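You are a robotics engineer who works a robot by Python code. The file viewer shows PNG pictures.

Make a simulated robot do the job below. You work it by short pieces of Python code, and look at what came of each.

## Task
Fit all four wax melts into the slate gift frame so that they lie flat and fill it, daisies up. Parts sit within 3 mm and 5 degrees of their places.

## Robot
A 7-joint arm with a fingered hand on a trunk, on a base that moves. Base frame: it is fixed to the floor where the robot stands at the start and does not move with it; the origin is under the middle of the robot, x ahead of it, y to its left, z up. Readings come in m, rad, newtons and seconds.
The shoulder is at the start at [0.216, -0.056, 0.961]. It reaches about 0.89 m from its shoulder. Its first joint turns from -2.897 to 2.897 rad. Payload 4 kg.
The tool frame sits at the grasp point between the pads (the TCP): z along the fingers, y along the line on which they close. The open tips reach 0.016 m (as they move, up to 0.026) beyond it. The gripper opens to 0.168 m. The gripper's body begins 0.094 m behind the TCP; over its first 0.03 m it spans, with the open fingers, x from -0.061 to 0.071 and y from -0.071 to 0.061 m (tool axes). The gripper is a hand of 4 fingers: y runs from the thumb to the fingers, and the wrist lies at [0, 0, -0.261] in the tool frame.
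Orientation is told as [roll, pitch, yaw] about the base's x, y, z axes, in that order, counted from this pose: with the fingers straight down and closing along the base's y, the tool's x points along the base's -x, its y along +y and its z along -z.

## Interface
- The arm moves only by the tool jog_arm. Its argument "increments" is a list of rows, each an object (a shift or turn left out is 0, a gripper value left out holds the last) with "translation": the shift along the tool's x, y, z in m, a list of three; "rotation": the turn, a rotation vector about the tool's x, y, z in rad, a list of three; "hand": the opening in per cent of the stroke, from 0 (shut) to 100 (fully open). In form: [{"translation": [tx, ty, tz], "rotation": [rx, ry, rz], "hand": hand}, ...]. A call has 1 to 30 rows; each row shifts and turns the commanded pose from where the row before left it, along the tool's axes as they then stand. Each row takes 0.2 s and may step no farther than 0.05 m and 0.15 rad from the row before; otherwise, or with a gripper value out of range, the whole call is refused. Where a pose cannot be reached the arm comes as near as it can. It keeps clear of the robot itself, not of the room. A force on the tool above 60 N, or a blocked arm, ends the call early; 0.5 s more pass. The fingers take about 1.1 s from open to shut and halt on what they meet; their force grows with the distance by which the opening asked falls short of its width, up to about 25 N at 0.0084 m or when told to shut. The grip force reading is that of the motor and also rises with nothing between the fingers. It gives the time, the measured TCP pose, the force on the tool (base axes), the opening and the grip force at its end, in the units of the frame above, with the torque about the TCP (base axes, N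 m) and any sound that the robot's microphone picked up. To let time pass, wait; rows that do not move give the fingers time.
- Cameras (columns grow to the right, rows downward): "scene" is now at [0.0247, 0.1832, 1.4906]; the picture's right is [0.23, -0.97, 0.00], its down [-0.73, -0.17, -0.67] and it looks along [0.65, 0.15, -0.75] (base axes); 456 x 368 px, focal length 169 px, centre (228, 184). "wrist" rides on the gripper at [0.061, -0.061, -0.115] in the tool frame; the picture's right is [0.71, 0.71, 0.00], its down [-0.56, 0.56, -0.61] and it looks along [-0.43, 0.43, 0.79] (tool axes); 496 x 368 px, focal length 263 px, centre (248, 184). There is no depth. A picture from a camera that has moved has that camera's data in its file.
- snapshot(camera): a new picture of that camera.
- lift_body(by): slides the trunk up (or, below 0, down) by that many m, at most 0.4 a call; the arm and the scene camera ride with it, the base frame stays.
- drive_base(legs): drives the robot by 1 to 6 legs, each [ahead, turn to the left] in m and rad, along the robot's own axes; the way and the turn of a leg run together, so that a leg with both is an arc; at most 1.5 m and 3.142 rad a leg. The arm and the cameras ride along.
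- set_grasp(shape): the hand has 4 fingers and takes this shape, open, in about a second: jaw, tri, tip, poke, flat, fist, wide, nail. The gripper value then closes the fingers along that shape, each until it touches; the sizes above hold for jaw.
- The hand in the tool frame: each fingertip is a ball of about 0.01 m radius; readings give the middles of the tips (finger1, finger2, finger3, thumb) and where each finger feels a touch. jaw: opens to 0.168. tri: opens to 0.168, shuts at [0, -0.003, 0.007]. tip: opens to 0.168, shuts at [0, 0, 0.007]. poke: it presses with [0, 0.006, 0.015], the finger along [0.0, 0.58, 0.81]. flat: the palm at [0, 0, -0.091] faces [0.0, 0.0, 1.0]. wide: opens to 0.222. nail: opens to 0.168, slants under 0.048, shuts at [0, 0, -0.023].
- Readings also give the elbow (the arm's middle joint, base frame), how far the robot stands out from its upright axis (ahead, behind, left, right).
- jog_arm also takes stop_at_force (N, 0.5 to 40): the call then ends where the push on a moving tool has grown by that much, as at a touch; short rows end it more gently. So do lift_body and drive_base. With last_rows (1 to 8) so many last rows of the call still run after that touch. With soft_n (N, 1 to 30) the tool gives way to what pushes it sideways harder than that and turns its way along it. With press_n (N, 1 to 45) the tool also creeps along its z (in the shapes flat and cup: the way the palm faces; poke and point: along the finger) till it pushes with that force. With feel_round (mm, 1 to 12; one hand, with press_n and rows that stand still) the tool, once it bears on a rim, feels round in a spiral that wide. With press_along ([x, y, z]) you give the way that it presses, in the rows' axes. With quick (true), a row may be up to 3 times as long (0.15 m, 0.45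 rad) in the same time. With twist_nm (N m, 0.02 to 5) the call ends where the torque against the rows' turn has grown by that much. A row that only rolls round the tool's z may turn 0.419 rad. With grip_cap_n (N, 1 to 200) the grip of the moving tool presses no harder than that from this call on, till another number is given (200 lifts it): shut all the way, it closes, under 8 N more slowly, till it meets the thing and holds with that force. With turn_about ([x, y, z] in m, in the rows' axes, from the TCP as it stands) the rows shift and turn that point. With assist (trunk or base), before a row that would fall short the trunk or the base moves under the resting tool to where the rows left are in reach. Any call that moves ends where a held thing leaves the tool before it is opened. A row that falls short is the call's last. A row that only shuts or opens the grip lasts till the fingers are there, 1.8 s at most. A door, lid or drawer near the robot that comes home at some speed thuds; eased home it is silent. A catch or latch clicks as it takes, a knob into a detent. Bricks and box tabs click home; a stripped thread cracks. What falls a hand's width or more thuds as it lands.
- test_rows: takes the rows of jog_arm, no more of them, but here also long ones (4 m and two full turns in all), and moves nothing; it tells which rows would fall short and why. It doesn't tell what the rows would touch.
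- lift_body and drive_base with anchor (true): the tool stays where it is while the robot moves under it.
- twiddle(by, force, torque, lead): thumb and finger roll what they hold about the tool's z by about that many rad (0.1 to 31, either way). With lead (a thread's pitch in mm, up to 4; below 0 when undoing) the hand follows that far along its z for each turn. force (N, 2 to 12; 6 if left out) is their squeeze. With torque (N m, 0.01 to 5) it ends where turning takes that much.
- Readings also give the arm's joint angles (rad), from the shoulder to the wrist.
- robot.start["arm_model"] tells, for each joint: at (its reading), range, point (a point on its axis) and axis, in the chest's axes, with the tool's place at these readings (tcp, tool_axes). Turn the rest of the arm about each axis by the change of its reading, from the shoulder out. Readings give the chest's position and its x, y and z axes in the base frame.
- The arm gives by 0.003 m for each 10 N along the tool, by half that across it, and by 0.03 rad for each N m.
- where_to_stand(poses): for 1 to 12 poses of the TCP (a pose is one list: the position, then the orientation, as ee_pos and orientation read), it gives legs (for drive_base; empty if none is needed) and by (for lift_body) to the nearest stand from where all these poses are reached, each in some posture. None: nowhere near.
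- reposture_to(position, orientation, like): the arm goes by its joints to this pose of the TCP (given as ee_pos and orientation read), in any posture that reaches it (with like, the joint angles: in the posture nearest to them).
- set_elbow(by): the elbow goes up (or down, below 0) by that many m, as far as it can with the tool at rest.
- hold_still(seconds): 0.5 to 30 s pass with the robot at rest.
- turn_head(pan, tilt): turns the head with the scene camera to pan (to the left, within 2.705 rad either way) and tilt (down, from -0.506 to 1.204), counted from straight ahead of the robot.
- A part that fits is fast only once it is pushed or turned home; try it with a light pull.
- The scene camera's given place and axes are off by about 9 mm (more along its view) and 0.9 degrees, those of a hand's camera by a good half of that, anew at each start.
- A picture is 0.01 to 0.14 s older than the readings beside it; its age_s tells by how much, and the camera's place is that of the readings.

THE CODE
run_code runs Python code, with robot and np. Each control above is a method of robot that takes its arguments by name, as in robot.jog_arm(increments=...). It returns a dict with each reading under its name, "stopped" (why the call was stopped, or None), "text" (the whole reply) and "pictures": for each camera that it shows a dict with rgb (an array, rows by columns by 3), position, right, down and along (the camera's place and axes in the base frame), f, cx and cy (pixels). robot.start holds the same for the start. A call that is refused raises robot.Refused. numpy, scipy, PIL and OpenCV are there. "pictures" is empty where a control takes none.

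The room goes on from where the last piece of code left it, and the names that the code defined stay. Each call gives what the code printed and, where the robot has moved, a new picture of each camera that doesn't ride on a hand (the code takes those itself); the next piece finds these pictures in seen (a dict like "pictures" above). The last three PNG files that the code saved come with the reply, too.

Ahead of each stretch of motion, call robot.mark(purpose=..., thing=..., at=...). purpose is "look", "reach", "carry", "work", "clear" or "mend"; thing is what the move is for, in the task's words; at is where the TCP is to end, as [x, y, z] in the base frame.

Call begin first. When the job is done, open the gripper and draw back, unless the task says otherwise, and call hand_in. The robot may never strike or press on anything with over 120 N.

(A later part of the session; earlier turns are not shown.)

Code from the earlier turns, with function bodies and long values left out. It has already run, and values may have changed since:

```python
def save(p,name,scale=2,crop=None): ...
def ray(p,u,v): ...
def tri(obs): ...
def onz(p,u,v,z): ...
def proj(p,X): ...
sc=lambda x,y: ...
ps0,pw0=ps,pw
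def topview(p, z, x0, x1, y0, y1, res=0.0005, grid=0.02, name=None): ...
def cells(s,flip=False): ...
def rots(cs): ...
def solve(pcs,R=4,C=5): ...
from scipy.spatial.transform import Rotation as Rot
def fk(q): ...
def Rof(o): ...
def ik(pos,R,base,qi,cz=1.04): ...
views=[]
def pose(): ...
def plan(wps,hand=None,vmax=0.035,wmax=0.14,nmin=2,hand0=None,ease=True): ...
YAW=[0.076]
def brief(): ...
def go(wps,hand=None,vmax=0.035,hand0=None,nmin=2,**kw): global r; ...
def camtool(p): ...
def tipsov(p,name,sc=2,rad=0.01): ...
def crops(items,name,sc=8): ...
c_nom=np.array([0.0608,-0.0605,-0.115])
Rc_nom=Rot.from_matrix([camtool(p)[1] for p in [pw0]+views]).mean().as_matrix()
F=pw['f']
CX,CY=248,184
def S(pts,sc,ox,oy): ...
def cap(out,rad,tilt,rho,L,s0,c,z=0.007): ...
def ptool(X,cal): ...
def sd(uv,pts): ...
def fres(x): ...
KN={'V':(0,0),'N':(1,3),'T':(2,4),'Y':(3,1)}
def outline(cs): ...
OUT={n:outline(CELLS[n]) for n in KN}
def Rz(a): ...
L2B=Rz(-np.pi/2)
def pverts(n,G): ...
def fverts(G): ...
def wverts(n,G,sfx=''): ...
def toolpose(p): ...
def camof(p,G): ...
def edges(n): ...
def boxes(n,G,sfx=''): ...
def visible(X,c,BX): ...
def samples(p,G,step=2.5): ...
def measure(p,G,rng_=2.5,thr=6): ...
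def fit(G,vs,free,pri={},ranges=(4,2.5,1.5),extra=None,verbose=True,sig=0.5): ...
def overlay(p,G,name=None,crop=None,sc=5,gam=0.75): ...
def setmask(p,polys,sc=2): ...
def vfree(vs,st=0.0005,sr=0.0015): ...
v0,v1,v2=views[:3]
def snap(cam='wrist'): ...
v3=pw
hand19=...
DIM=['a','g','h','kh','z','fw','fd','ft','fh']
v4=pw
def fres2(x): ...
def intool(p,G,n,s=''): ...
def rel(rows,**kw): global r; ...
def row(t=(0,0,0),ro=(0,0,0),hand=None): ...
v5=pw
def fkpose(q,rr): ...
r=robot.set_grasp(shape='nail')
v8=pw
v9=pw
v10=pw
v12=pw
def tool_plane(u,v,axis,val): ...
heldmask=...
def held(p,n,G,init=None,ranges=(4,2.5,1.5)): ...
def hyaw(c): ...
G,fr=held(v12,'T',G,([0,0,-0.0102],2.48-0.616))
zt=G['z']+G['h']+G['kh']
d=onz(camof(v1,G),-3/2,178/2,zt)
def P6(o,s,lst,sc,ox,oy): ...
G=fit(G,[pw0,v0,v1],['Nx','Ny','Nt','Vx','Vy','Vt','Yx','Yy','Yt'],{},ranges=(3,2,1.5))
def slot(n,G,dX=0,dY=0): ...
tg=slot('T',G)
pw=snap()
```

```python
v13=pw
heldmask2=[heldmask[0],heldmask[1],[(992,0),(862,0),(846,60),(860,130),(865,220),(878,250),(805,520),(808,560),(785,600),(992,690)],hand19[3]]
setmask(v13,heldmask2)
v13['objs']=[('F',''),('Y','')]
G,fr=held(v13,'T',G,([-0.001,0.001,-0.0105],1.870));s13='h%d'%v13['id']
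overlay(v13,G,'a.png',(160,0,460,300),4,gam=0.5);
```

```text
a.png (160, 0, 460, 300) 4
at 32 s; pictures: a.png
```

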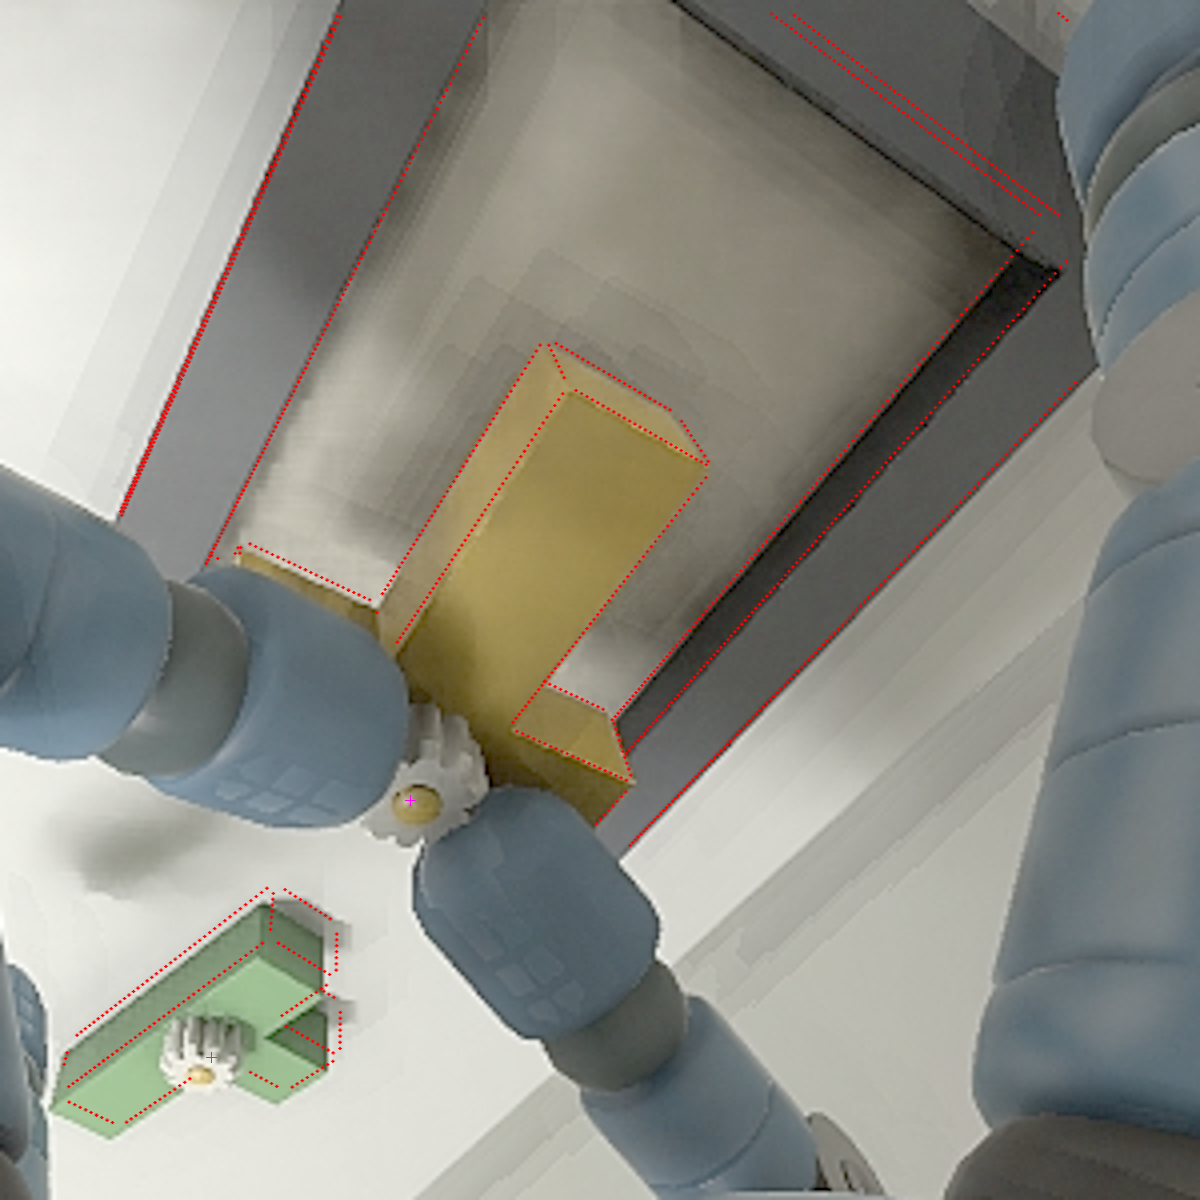

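```python
v13['pts']=P6('F','',[(11,1062,271),(15,1017,250)],4,160,0)+P6('Y','',[(-1,202,1076)],4,160,0)
Vy=proj(camof(v13,G),wverts('Y',G));print(((Vy-[160,0])*4).round())
p5=vfree([v13],0.005,0.003)
v13['objs']=[('F',''),('Y','')]
G=fit(G,[v13],list(p5),p5,ranges=(0,3,2));print({k:round(G[k]*1000,1) for k in p5})
v13['pts']=v13['pts'][2:]
v13['objs']=[('T',s13),('F',''),('Y','')]
G,fr=held(v13,'T',G,([-0.001,0.001,-0.0105],1.870))
v13['pts']+=P6('T',s13,[(-1,416,804)],4,160,0)
vs=[v0,v1,pw0,v3,v4,v5,v8,v9,v10,v13]
def mkpri(vs):
    pri=vfree([p for p in vs if p is not pw0],0.0006,0.002);pri.update(vfree([pw0],0.003,0.004))
    pri.update({'c3':(0,.005),'c4':(.007,.005),'c5':(0,.005),'c0':(-.0073,.003),'c1':(.003,.003),'c2':(.006,.003)});return pri
pri=mkpri(vs);pri.update({'T'+s13+'rx':(0,.01),'T'+s13+'ry':(0,.01)})
xyt=lambda *ns:[n+a for n in ns for a in 'xyt']
import time;t0=time.time()
G=fit(G,vs,xyt('T0','T1','T','F','N','V','Y')+DIM+['ff']+fr[:4]+list(pri),pri,ranges=(2,1.5));print(time.time()-t0)
for p in vs:print(p['id'],[round(float(G['v%d_%d'%(p['id'],i)])*1000,1) for i in range(6)])
overlay(v13,G,'a.png',(160,0,460,300),4,gam=0.5);
```

```text
[[ 270.  938.]
 [  56. 1096.]
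 [ 120. 1126.]
 [ 222. 1057.]
 [ 286. 1091.]
 [ 340. 1057.]
 [ 276. 1020.]
 [ 336.  978.]
 [ 274.  883.]
 [  70. 1041.]
 [ 131. 1071.]
 [ 228. 1001.]
 [ 289. 1036.]
 [ 340. 1001.]
 [ 279.  964.]
 [ 337.  923.]
 [ 211. 1058.]]

rms px [(14, 610, 0.26)]
{'v14_0': np.float64(0.5), 'v14_1': np.float64(5.1), 'v14_2': np.float64(-1.5), 'v14_3': np.float64(-3.5), 'v14_4': np.float64(6.1), 'v14_5': np.float64(-1.9)}
T0x=646.83(0.43) T0y=368.23(0.42) T0t=2535.39(4.92) T1x=585.73(0.46) T1y=355.57(0.46) T1t=2622.71(3.53) Tx=581.56(0.48) Ty=353.17(0.47) Tt=2477.54(3.48) Fx=770.03(0.47) Fy=333.25(0.52) Ft=56.25(3.43) Nx=563.03(0.53) Ny=200.34(0.51) Nt=1218.01(6.32) Vx=695.56(0.70) Vy=127.07(0.54) Vt=-1946.14(5.67) Yx=785.94(0.65) Yy=187.90(0.62) Yt=-211.51(4.26) a=18.99(0.06) g=0.49(0.02) h=15.40(0.07) kh=9.34(0.17) z=877.38(3.04) fw=96.17(0.29) fd=77.37(0.24) ft=13.78(0.05) fh=17.45(0.07) ff=7.16(0.08) Th14x=762.70(0.46) Th14y=301.35(0.50) Th14z=37.81(0.28) Th14t=62.06(4.03) c3=1.87(1.06) c4=2.39(2.03) c5=-1.45(2.68) c0=-6.64(0.45) c1=0.79(1.88) c2=3.97(2.37) Th14rx=-18.68(3.56) Th14ry=21.91(3.85)
rms px [(0, 243, 0.22), (1, 256, 0.18), (99, 258, 0.14), (4, 482, 0.17), (5, 364, 0.15), (6, 359, 0.16), (9, 239, 0.16), (10, 250, 0.2), (11, 225, 0.18), (14, 745, 0.19)]
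42.62189269065857
0 [0.1, -0.3, -0.0, -0.3, -0.1, -0.1]
1 [0.0, 0.2, 0.2, 0.1, 0.2, 0.5]
99 [-0.7, 0.3, 0.3, 2.2, 0.6, 0.3]
4 [-0.1, -0.3, 0.5, -0.0, -0.8, -0.1]
5 [-0.2, 0.3, 0.1, 0.3, 2.1, 0.3]
6 [0.0, -0.1, 0.6, 0.2, 0.1, -1.0]
9 [-0.1, 0.8, -0.6, 0.9, 0.4, 0.8]
10 [0.1, -0.1, -0.1, 0.1, 1.0, -0.6]
11 [0.3, -0.7, 0.1, -0.2, -0.8, 0.6]
14 [0.0, 0.1, -0.7, -0.8, 3.6, -0.7]
a.png (160, 0, 460, 300) 4
at 32 s; pictures: a.png
```

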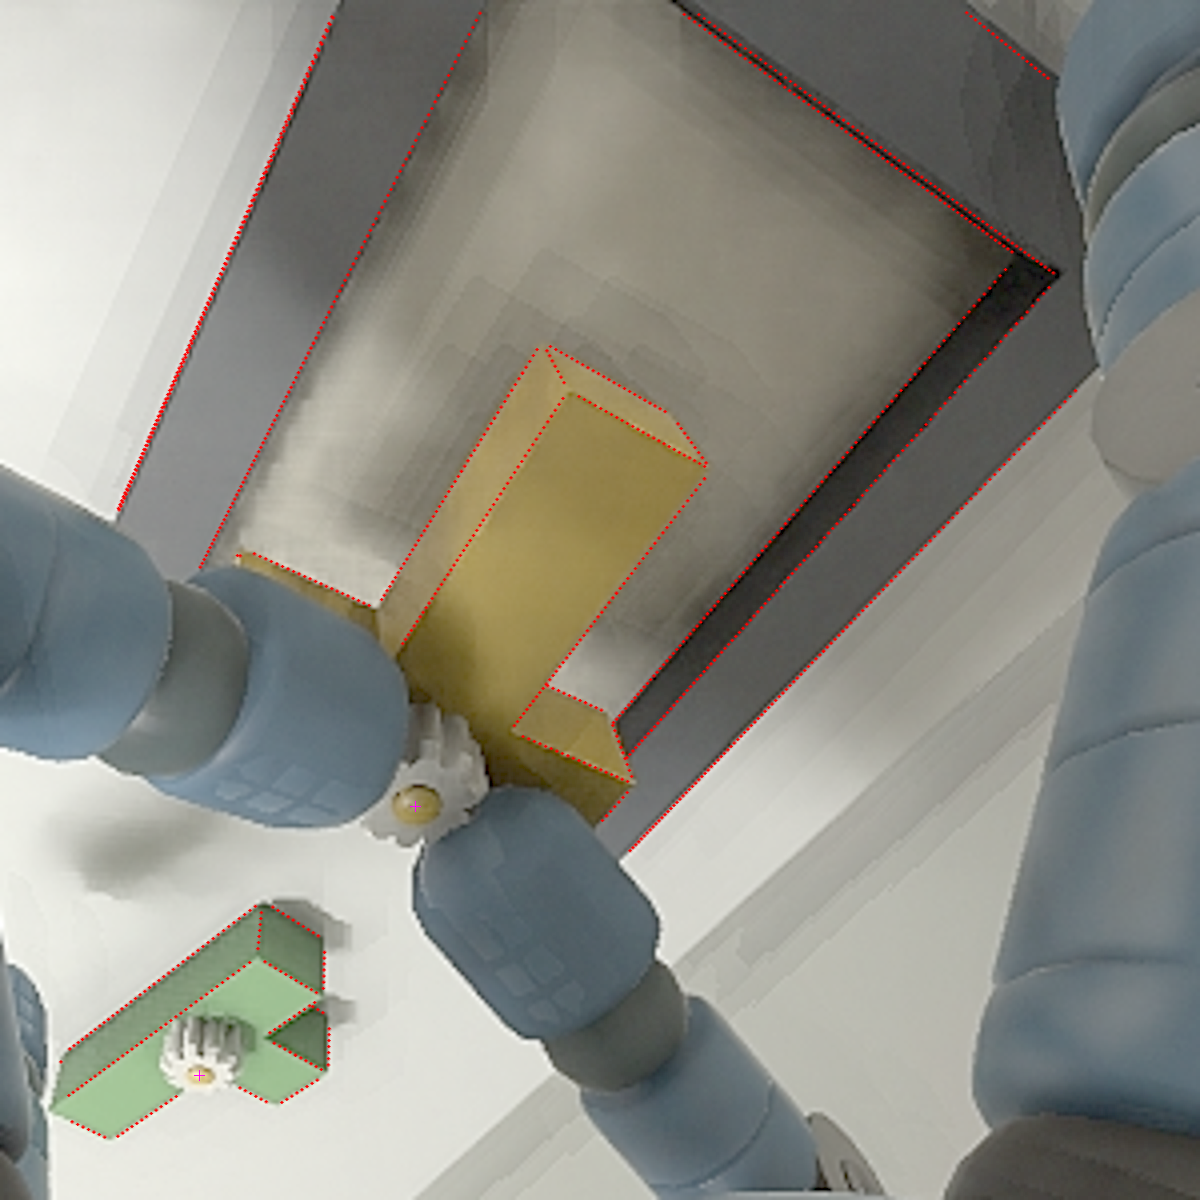

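```python
def bmove(ds,dyaw=0,**kw):
    """rows given as base-frame shifts"""
    R=Rof(r['orientation']);rows=[row(R.T@np.array(d)) for d in ds]
    if dyaw: rows[0]['rotation']=[0,0,-float(dyaw)]
    rel(rows,**kw)
print(slot('T',G),G['T'+s13+'x'],G['T'+s13+'y'],intool(v13,G,'T',s13),G['T'+s13+'t']-hyaw(camof(v13,G)))
hT=(intool(v13,G,'T',s13),G['T'+s13+'t']-hyaw(camof(v13,G)))
bmove([(0.0015,0,-0.004),(0.0005,0,-0.004)]+[(0,0,-0.003)]*6,dyaw=-0.005,stop_at_force=4)
pw=snap();save(pw,'w.png',2)
```

```text
[0.7627 0.2948] 0.7626990142006508 0.3013515842817 [ 0.0011  0.0004 -0.0106] 1.8715993160760371
time: 33.7
ee_pos: [0.7652, 0.2977, 0.9082]
orientation: [0.003, 0.004, -1.816]
wrist_force: [-0.4, -1.1, 1.9]
wrist_torque: [0.15, -0.05, -0.02]
finger_gap: 0.0122
finger_force: 5.0
shape: nail
fingertips: [[0.1019, 0.0004, 0.002], [-0.0006, 0.016, -0.0245], [-0.1007, -0.0003, 0.0033], [-0.0004, -0.0153, -0.024]]
touch: [[0.102, 0.0, 0.0096], [0.0016, 0.0072, -0.0218], -, [0.0012, -0.0084, -0.0227]]
joint angles: [0.243, -0.463, 0.63, 1.285, -0.009, 1.223, 0.55]
elbow: [0.4944, 0.2148, 1.2281]
joints allow a turn about the tool's z of: [2.618, -4.887]
trunk travel left (down, up): [-0.524, 0.066]
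robot x, y, heading: [0.1009, 0.1829, 0.074]
stands out: [0.761, 0.263, 0.267, 0.267]
chest position: [0.0965, 0.1836, 1.0404]
chest axes: [[0.9973, 0.0739, 0.0001], [-0.0739, 0.9973, 0.0001], [-0.0001, -0.0001, 1.0]]
head pan, tilt: [0.234, 0.843]
stopped in row 6: the force on the tool changed by as much as was asked; the commanded pose now lies on the row's line, as far along as the tool got
at 34 s; pictures: scene, w.png
```

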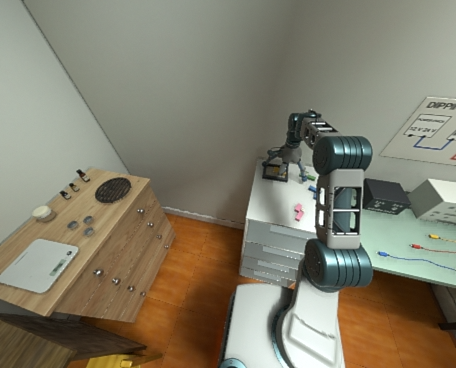

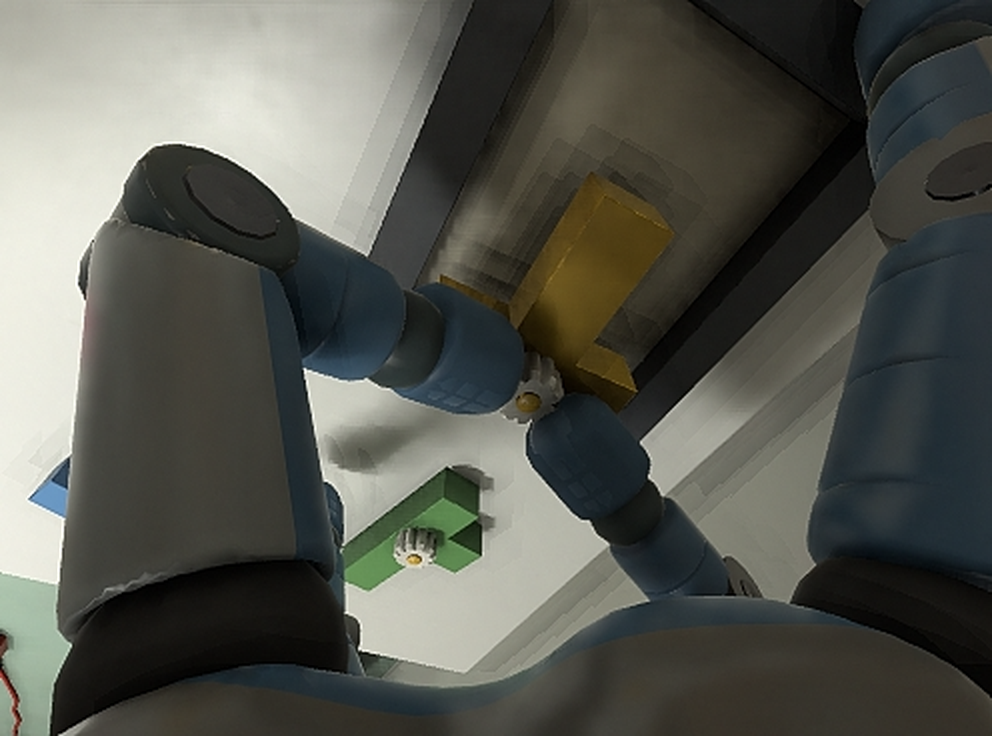

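```python
v14=pw
def look_held(p,n,hp,objs,G,mask,extra_free=(),pts=None,show=True,crop=(160,0,460,300)):
    setmask(p,mask);p['objs']=list(objs);pv=vfree([p],0.001,0.003)
    G=fit(G,[p],list(pv),pv,ranges=(3,2,1.5),verbose=False)
    G,fr=held(p,n,G,hp);s='h%d'%p['id'];k=n+s
    if pts:p['pts']=[(n,s,*a) for a in pts]
    pr=dict(pv);pr.update({k+'rx':(0,.01),k+'ry':(0,.01),k+'z':(G[k+'z'],.0004)})
    G=fit(G,[p],fr+list(pv)+list(extra_free),pr,ranges=(2,1.5,1.2))
    c=camof(p,G);tg=slot(n,G);e=Rz(G['Ft']).T[:2,:2]@(np.array([G[k+'x'],G[k+'y']])-tg)
    print('off slot (frame x,y) mm',e*1000,'yaw mrad',(G[k+'t']-G['Ft'])*1000,'bottom over floor',(G[k+'z']-G['ff'])*1000,'in tool',intool(p,G,n,s),G[k+'t']-hyaw(c),'e',c['e'],'dv',[round(G[a]*1000,1) for a in pv])
    if show:overlay(p,G,'a.png',crop,4,gam=0.5)
    return G,k
G,k=look_held(v14,'T',hT,[('F',''),('Y','')],G,heldmask2,pts=[(-1,264,201)],show=False)
rel([row(hand=6.5),row(),row()])
pw=snap();save(pw,'w.png',2)
```

```text
Th15x=765.28(0.10) Th15y=298.58(0.09) Th15z=26.21(0.17) Th15t=60.89(2.36) Th15rx=-9.53(3.86) Th15ry=9.61(3.97)
rms px [(15, 709, 0.17)]
off slot (frame x,y) mm [2.8069 3.6371] yaw mrad 4.641969427223995 bottom over floor 19.04756690193791 in tool [ 0.0011  0.0004 -0.0107] 1.8755438756006109 e [0.7647 0.2977 0.9083] dv [np.float64(-0.7), np.float64(-0.6), np.float64(0.2), np.float64(1.9), np.float64(-0.1), np.float64(1.3)]
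time: 34.8
ee_pos: [0.7649, 0.2988, 0.9066]
orientation: [-0.001, 0.0, -1.816]
wrist_force: [0.8, -0.2, 0.4]
mean force: [-0.1, -0.29, 0.85]
wrist_torque: [0.04, -0.01, 0.0]
finger_gap: 0.0123
finger_force: 5.1
shape: nail
fingertips: [[0.1049, -0.0001, 0.0007], [-0.0006, 0.016, -0.0245], [-0.105, -0.0003, 0.002], [0.0005, -0.015, -0.0225]]
touch: [[0.1019, 0.0008, 0.0084], [0.0005, 0.0078, -0.0221], -, [0.0011, -0.0074, -0.0225]]
joint angles: [0.241, -0.464, 0.632, 1.281, 0.003, 1.227, 0.543]
elbow: [0.4954, 0.2138, 1.2291]
joints allow a turn about the tool's z of: [2.618, -4.887]
trunk travel left (down, up): [-0.524, 0.066]
robot x, y, heading: [0.101, 0.1829, 0.076]
stands out: [0.761, 0.263, 0.267, 0.267]
chest position: [0.0966, 0.1838, 1.0404]
chest axes: [[0.9972, 0.0742, -0.0001], [-0.0742, 0.9972, -0.0001], [0.0001, 0.0001, 1.0]]
head pan, tilt: [0.234, 0.843]
at 35 s; pictures: scene, w.png
```

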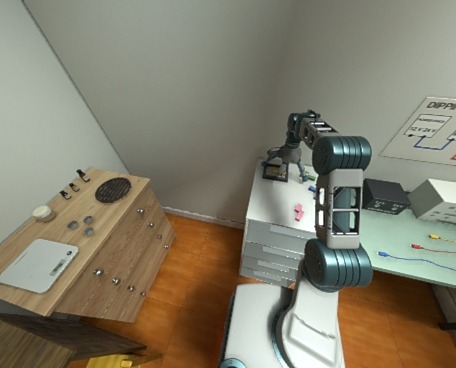

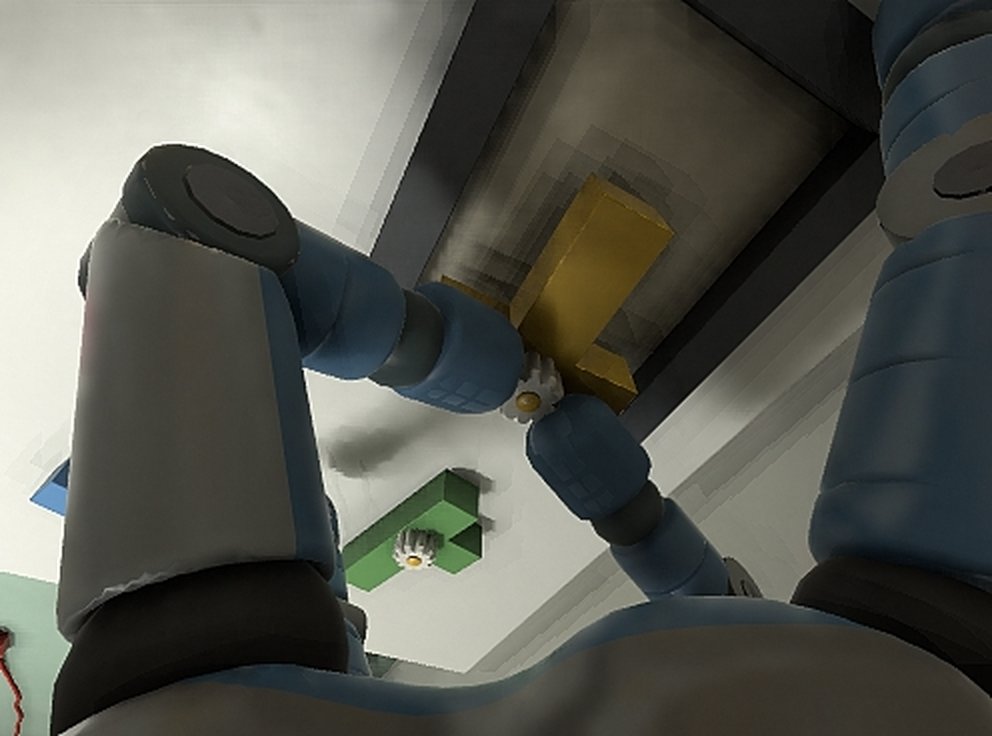

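```python
bmove([(0,0.002,-0.001),(0,0.001,-0.002)]+[(0,0,-0.0025)]*4,stop_at_force=4)
pw=snap();v15=pw
G,k=look_held(pw,'T',hT,[('F',''),('Y','')],G,heldmask2,pts=[(-1,264,201)])
```

```text
time: 36.5
ee_pos: [0.7656, 0.3029, 0.8938]
orientation: [0.001, 0.002, -1.816]
wrist_force: [0.2, 1.9, 0.9]
wrist_torque: [0.09, -0.03, -0.04]
finger_gap: 0.0126
finger_force: 4.2
shape: nail
fingertips: [[0.1066, -0.0003, -0.0005], [-0.0006, 0.016, -0.0245], [-0.1069, 0.0006, 0.0002], [-0.0001, -0.0148, -0.0242]]
touch: [[0.0969, 0.0021, -0.0031], [0.0011, 0.0088, -0.0217], -, [0.0012, -0.008, -0.0223]]
joint angles: [0.237, -0.466, 0.653, 1.293, -0.002, 1.192, 0.552]
elbow: [0.5012, 0.2175, 1.227]
joints allow a turn about the tool's z of: [2.618, -4.887]
trunk travel left (down, up): [-0.524, 0.066]
robot x, y, heading: [0.101, 0.1829, 0.076]
stands out: [0.763, 0.263, 0.267, 0.267]
chest position: [0.0966, 0.1839, 1.0404]
chest axes: [[0.9972, 0.0742, -0.0001], [-0.0742, 0.9972, -0.0002], [0.0001, 0.0002, 1.0]]
head pan, tilt: [0.234, 0.843]
Th17x=766.45(0.10) Th17y=303.83(0.09) Th17z=12.95(0.17) Th17t=60.38(2.19) Th17rx=-23.54(4.34) Th17ry=14.18(3.58)
rms px [(17, 705, 0.17)]
off slot (frame x,y) mm [4.2758 8.8164] yaw mrad 4.127858677438382 bottom over floor 5.786170924857767 in tool [ 0.0009  0.0004 -0.0105] 1.8740526615631963 e [0.7658 0.3031 0.8952] dv [np.float64(0.3), np.float64(-0.4), np.float64(1.1), np.float64(1.8), np.float64(3.5), np.float64(2.4)]
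a.png (160, 0, 460, 300) 4
at 37 s; pictures: scene, a.png
```

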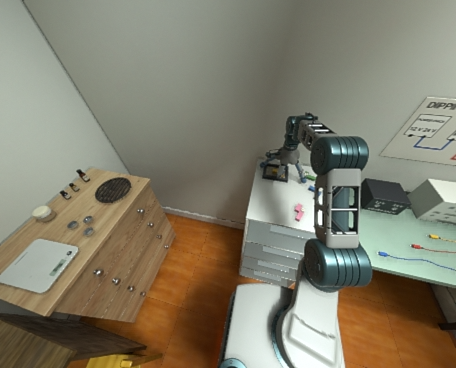

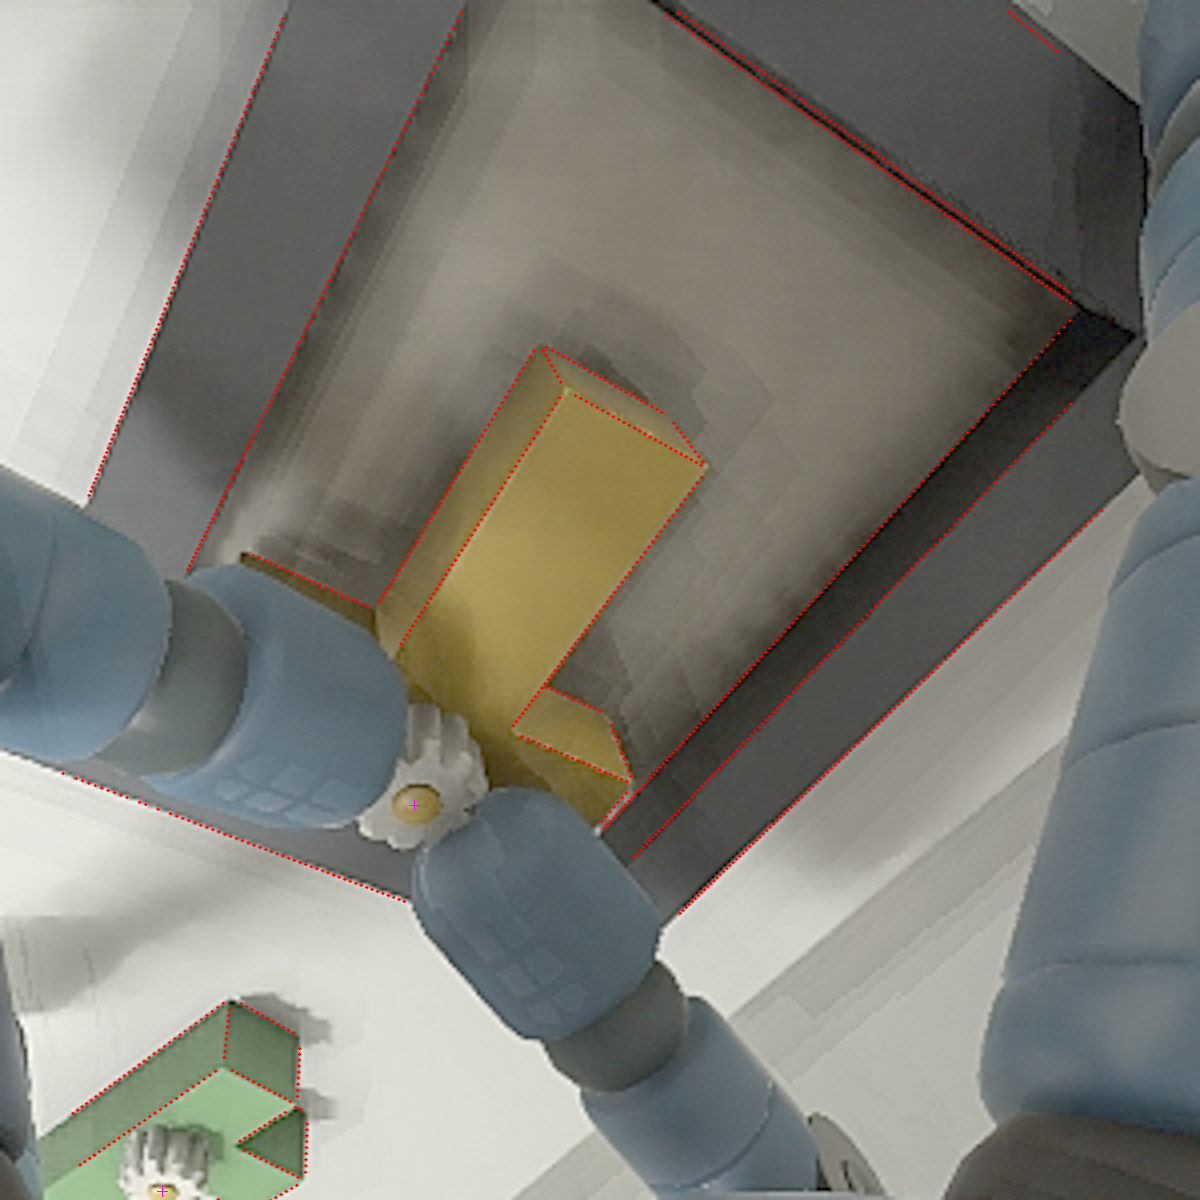

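```python
bmove([(-0.002,0,-0.002),(-0.0018,0,-0.0025),(0,0,0)])
rel([row(hand=8.4),row()])
pw=snap();v16=pw
G,k=look_held(pw,'T',hT,[('F',''),('Y','')],G,heldmask2,pts=[(-1,264,201)])
```

```text
time: 37.6
ee_pos: [0.7625, 0.3019, 0.8907]
orientation: [0.001, -0.001, -1.816]
wrist_force: [1.0, 0.7, 1.6]
wrist_torque: [-0.04, 0.0, -0.05]
finger_gap: 0.0126
finger_force: 3.2
shape: nail
fingertips: [[0.1128, 0.0012, -0.0033], [-0.0006, 0.016, -0.0245], [-0.1084, 0.0, -0.002], [-0.0001, -0.0148, -0.0242]]
touch: [-, [0.0003, 0.0087, -0.0229], -, [0.0009, -0.0074, -0.0231]]
joint angles: [0.241, -0.476, 0.646, 1.319, 0.005, 1.176, 0.55]
elbow: [0.4961, 0.22, 1.2272]
joints allow a turn about the tool's z of: [2.618, -3.665]
trunk travel left (down, up): [-0.524, 0.066]
robot x, y, heading: [0.1009, 0.1829, 0.074]
stands out: [0.759, 0.263, 0.267, 0.267]
chest position: [0.0966, 0.1838, 1.0404]
chest axes: [[0.9973, 0.0739, 0.0], [-0.0739, 0.9973, -0.0001], [0.0, 0.0001, 1.0]]
head pan, tilt: [0.234, 0.843]
time: 38.3
ee_pos: [0.7625, 0.302, 0.8903]
orientation: [0.001, -0.001, -1.816]
wrist_force: [0.5, 0.7, 2.1]
mean force: [0.09, 0.02, 2.03]
wrist_torque: [-0.04, -0.01, 0.02]
finger_gap: 0.0147
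finger_force: 0.0
shape: nail
fingertips: [[0.1129, -0.0005, -0.0047], [-0.0007, 0.0167, -0.0251], [-0.1084, 0.0, -0.002], [0.0003, -0.016, -0.0235]]
touch: [-, [0.0008, 0.009, -0.0201], -, [0.0017, -0.0084, -0.0202]]
joint angles: [0.241, -0.476, 0.648, 1.319, 0.005, 1.175, 0.55]
elbow: [0.4961, 0.22, 1.2272]
joints allow a turn about the tool's z of: [2.618, -3.665]
trunk travel left (down, up): [-0.524, 0.066]
robot x, y, heading: [0.1009, 0.1829, 0.074]
stands out: [0.76, 0.263, 0.267, 0.267]
chest position: [0.0965, 0.1837, 1.0404]
chest axes: [[0.9973, 0.0739, 0.0], [-0.0739, 0.9973, 0.0], [0.0, 0.0, 1.0]]
head pan, tilt: [0.234, 0.843]
Th18x=762.92(0.10) Th18y=303.32(0.09) Th18z=8.77(0.20) Th18t=55.71(2.50) Th18rx=4.02(4.77) Th18ry=5.22(4.01)
rms px [(18, 750, 0.18)]
off slot (frame x,y) mm [0.7209 8.5062] yaw mrad -0.5389422239942404 bottom over floor 1.6043941079986068 in tool [ 0.0014  0.0004 -0.0111] 1.8710271514431895 e [0.7622 0.3021 0.8905] dv [np.float64(-0.7), np.float64(-0.2), np.float64(0.3), np.float64(-0.3), np.float64(5.1), np.float64(2.3)]
a.png (160, 0, 460, 300) 4
at 38 s; pictures: scene, a.png
```

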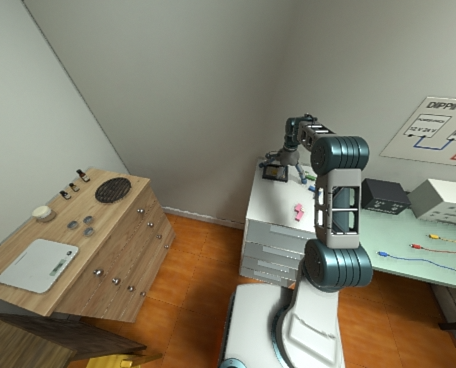

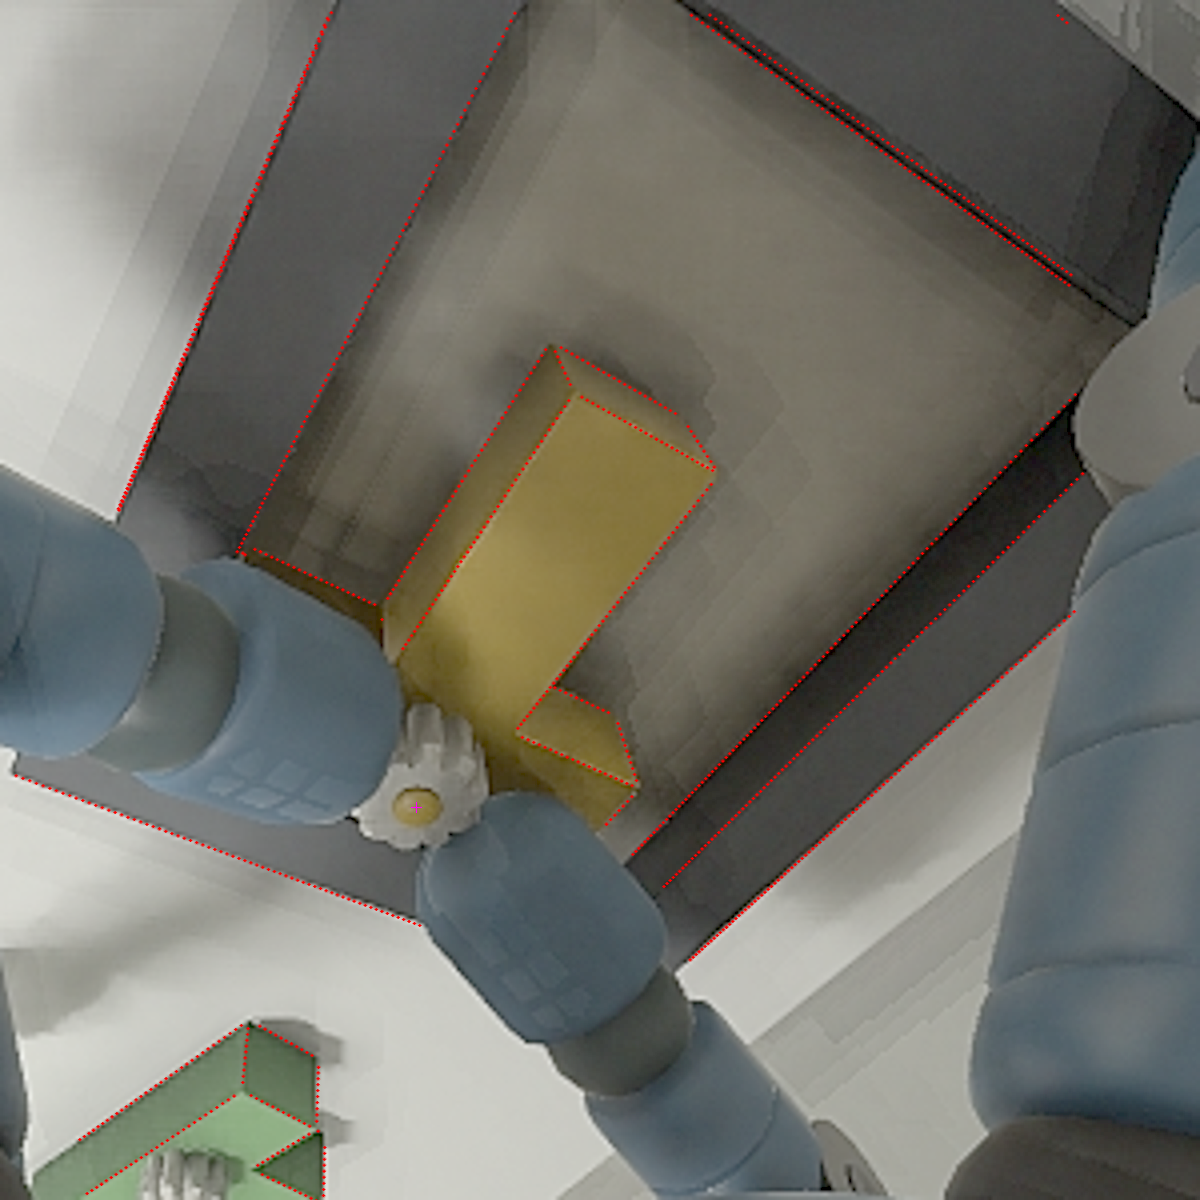

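```python
robot.mark(purpose='work',thing='yellow wax melt',at=[0.762,0.293,0.891])
rel([row(hand=6.4)],grip_cap_n=3)
d=Rz(G['Ft'])@np.array([-0.0012,-0.0092,0])
bmove([d/4+[0,0,0.0008],d/4,d/4,d/4],stop_at_force=5)
pw=snap();v17=pw
G,k=look_held(pw,'T',hT,[('F',''),('Y','')],G,heldmask2,pts=[(-1,264,201)])
```

```text
time: 39.0
ee_pos: [0.7635, 0.302, 0.8881]
orientation: [-0.001, -0.001, -1.816]
wrist_force: [-0.1, -0.5, 1.8]
mean force: [-0.52, -0.01, 1.81]
wrist_torque: [-0.05, -0.01, 0.02]
finger_gap: 0.0141
finger_force: 3.3
shape: nail
fingertips: [[0.1184, -0.0001, -0.0073], [-0.0002, 0.0167, -0.0239], [-0.1157, 0.0008, -0.0062], [0.0003, -0.016, -0.0235]]
touch: [-, [0.0016, 0.0086, -0.0231], -, [0.0011, -0.0087, -0.019]]
joint angles: [0.241, -0.475, 0.648, 1.319, 0.003, 1.175, 0.552]
elbow: [0.4987, 0.2194, 1.2271]
joints allow a turn about the tool's z of: [2.618, -3.665]
trunk travel left (down, up): [-0.524, 0.066]
robot x, y, heading: [0.1009, 0.1829, 0.074]
stands out: [0.76, 0.263, 0.267, 0.267]
chest position: [0.0965, 0.1837, 1.0404]
chest axes: [[0.9973, 0.074, 0.0], [-0.074, 0.9973, 0.0], [-0.0001, 0.0, 1.0]]
head pan, tilt: [0.234, 0.843]
time: 40.3
ee_pos: [0.7625, 0.2932, 0.89]
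orientation: [0.001, -0.002, -1.813]
wrist_force: [0.7, 1.8, 1.0]
wrist_torque: [0.05, 0.01, 0.07]
finger_gap: 0.014
finger_force: 3.0
shape: nail
fingertips: [[0.1145, 0.0004, -0.006], [-0.0002, 0.0167, -0.0239], [-0.1104, 0.0003, -0.0024], [0.0003, -0.016, -0.0235]]
touch: [[0.1052, 0.0021, -0.0085], [0.0007, 0.0085, -0.023], -, [0.0021, -0.0076, -0.0225]]
joint angles: [0.255, -0.476, 0.637, 1.335, 0.003, 1.169, 0.534]
elbow: [0.4971, 0.2117, 1.2304]
joints allow a turn about the tool's z of: [2.618, -3.491]
trunk travel left (down, up): [-0.524, 0.066]
robot x, y, heading: [0.1009, 0.1829, 0.076]
stands out: [0.758, 0.263, 0.267, 0.267]
chest position: [0.0965, 0.184, 1.0404]
chest axes: [[0.9972, 0.0744, 0.0], [-0.0744, 0.9972, -0.0003], [-0.0001, 0.0003, 1.0]]
head pan, tilt: [0.234, 0.843]
Th19x=762.32(0.11) Th19y=295.17(0.11) Th19z=8.52(0.18) Th19t=14.03(2.50) Th19rx=20.36(4.65) Th19ry=-0.62(3.96)
rms px [(19, 675, 0.25)]
off slot (frame x,y) mm [-0.3402  0.3964] yaw mrad -42.22192359578861 bottom over floor 1.3538348883340312 in tool [ 0.002   0.0002 -0.011 ] 1.8237638900500757 e [0.7616 0.2933 0.8903] dv [np.float64(-0.5), np.float64(0.4), np.float64(0.0), np.float64(3.2), np.float64(1.4), np.float64(3.9)]
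a.png (160, 0, 460, 300) 4
at 40 s; pictures: scene, a.png
```

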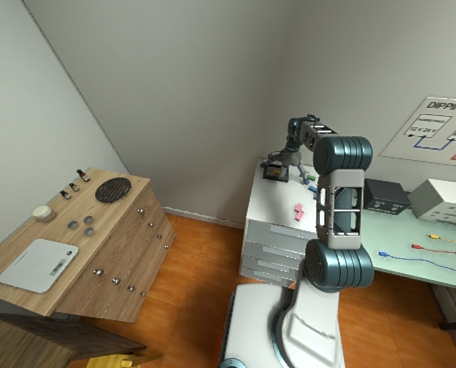

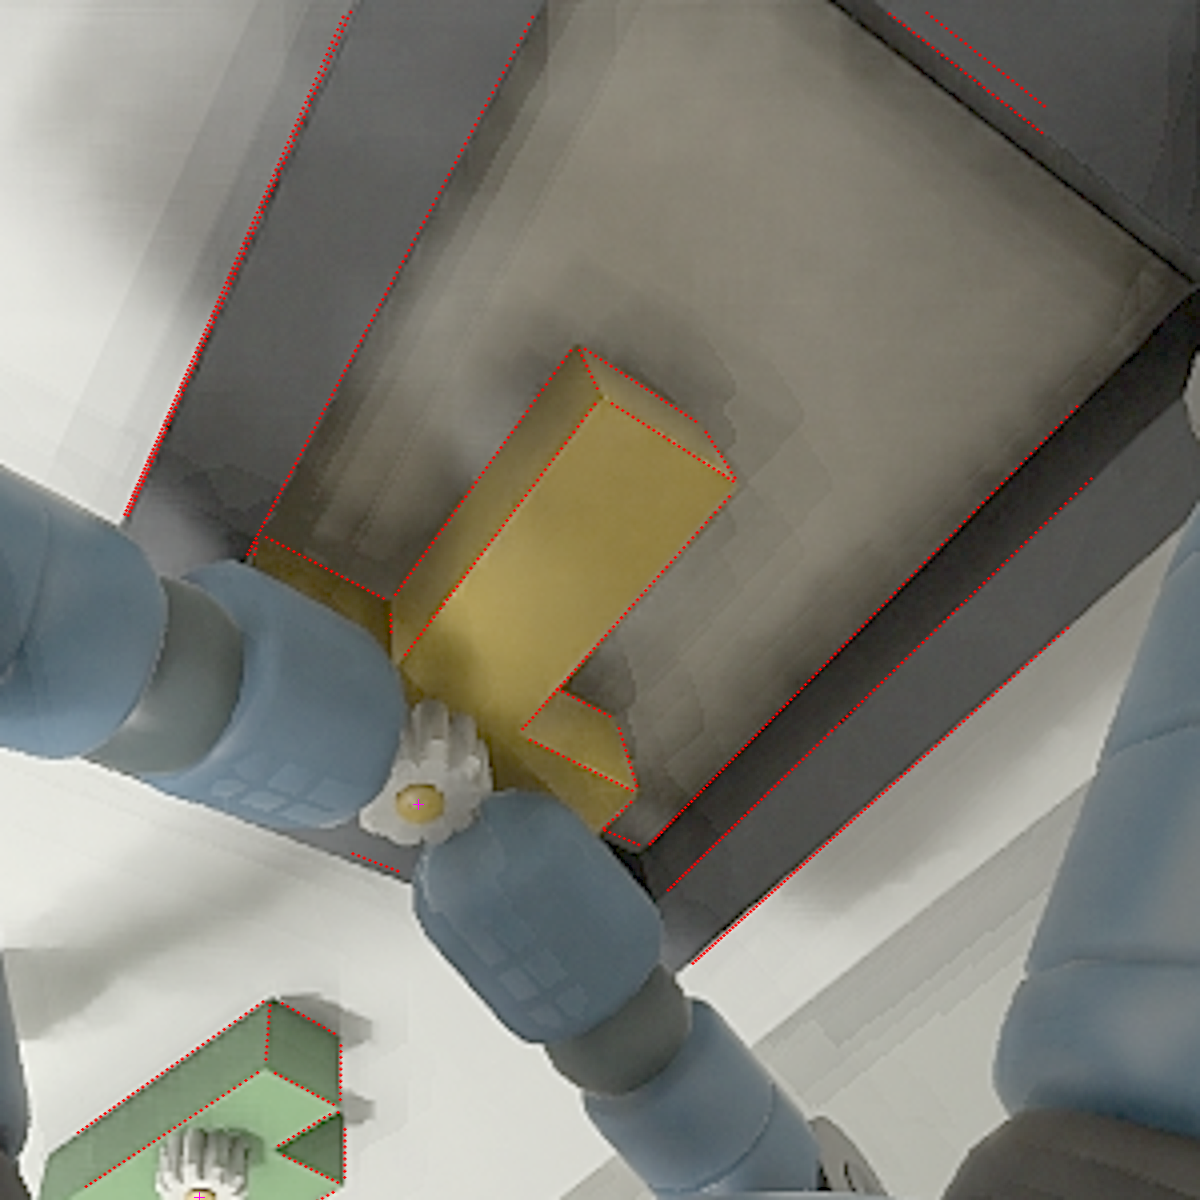

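```python
for a in 'xyt':G['F0'+a]=G['F'+a]
for p in views[:-1]+[pw0]:
    if 'objs' in p:p['objs']=[('F','0') if o==('F','') else o for o in p['objs']]
G['Fy']-=0.003
pv=vfree([v17],0.001,0.003);k='Th%d'%v17['id'];pr=dict(pv);pr.update({k+'rx':(0,.01),k+'ry':(0,.01)})
G=fit(G,[v17],[k+a for a in ('x','y','z','t','rx','ry')]+list(pv)+xyt('F'),pr,ranges=(3,2,1.5,1.2))
def off(n,k,G):
    e=Rz(G['Ft']).T[:2,:2]@(np.array([G[k+'x'],G[k+'y']])-slot(n,G));print(k,'off slot mm',e*1000,'yaw mrad',(G[k+'t']-G['Ft'])*1000,'z',(G.get(k+'z',0)-G['ff'])*1000);return e
off('T',k,G);overlay(v17,G,'a.png',(160,0,490,300),4,gam=0.5);
```

```text
Th19x=762.29(0.26) Th19y=296.21(0.30) Th19z=9.08(0.21) Th19t=7.58(3.07) Th19rx=11.73(4.81) Th19ry=4.81(3.96) Fx=770.33(0.29) Fy=330.58(0.27) Ft=48.43(2.24)
rms px [(19, 681, 0.23)]
Th19 off slot mm [-0.1969  4.0449] yaw mrad -40.858021215091384 z 1.9136797543395785
a.png (160, 0, 490, 300) 4
at 40 s; pictures: a.png
```

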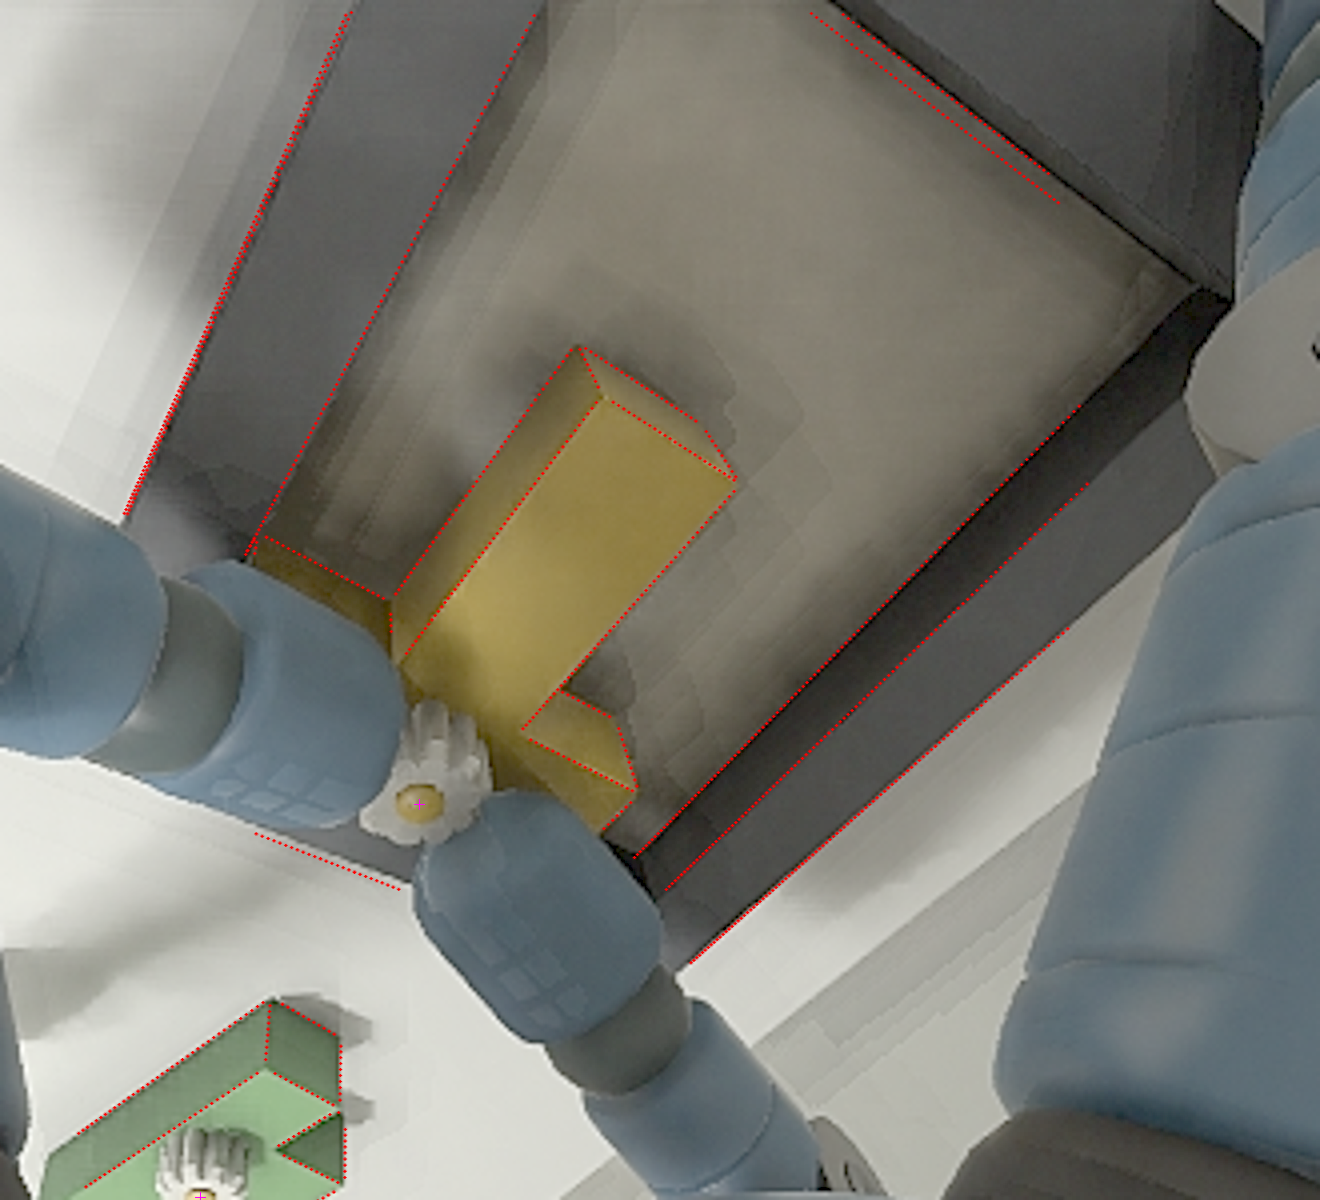

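```python
setmask(v17,[heldmask[0],heldmask[1],[(992,0),(950,0),(935,130),(908,195),(920,235),(870,350),(815,520),(820,560),(790,600),(992,690)],hand19[3]])
v17['pts']=v17['pts'][:1]+P6('F','',[(15,1197,287),(14,641,852)],4,160,0)
G['Fy']+=0.0015
G=fit(G,[v17],[k+a for a in ('x','y','z','t','rx','ry')]+list(pv)+xyt('F'),pr,ranges=(2,1.5,1.2))
off('T',k,G);overlay(v17,G,'a.png',(160,0,490,300),4,gam=0.5);
```

```text
Th19x=762.28(0.26) Th19y=296.27(0.27) Th19z=9.12(0.20) Th19t=7.50(3.07) Th19rx=11.65(4.79) Th19ry=5.15(3.91) Fx=770.25(0.30) Fy=331.97(0.22) Ft=48.26(2.16)
rms px [(19, 747, 0.22)]
Th19 off slot mm [-0.194   2.7058] yaw mrad -40.76419777265406 z 1.9531175438095243
a.png (160, 0, 490, 300) 4
at 40 s; pictures: a.png
```

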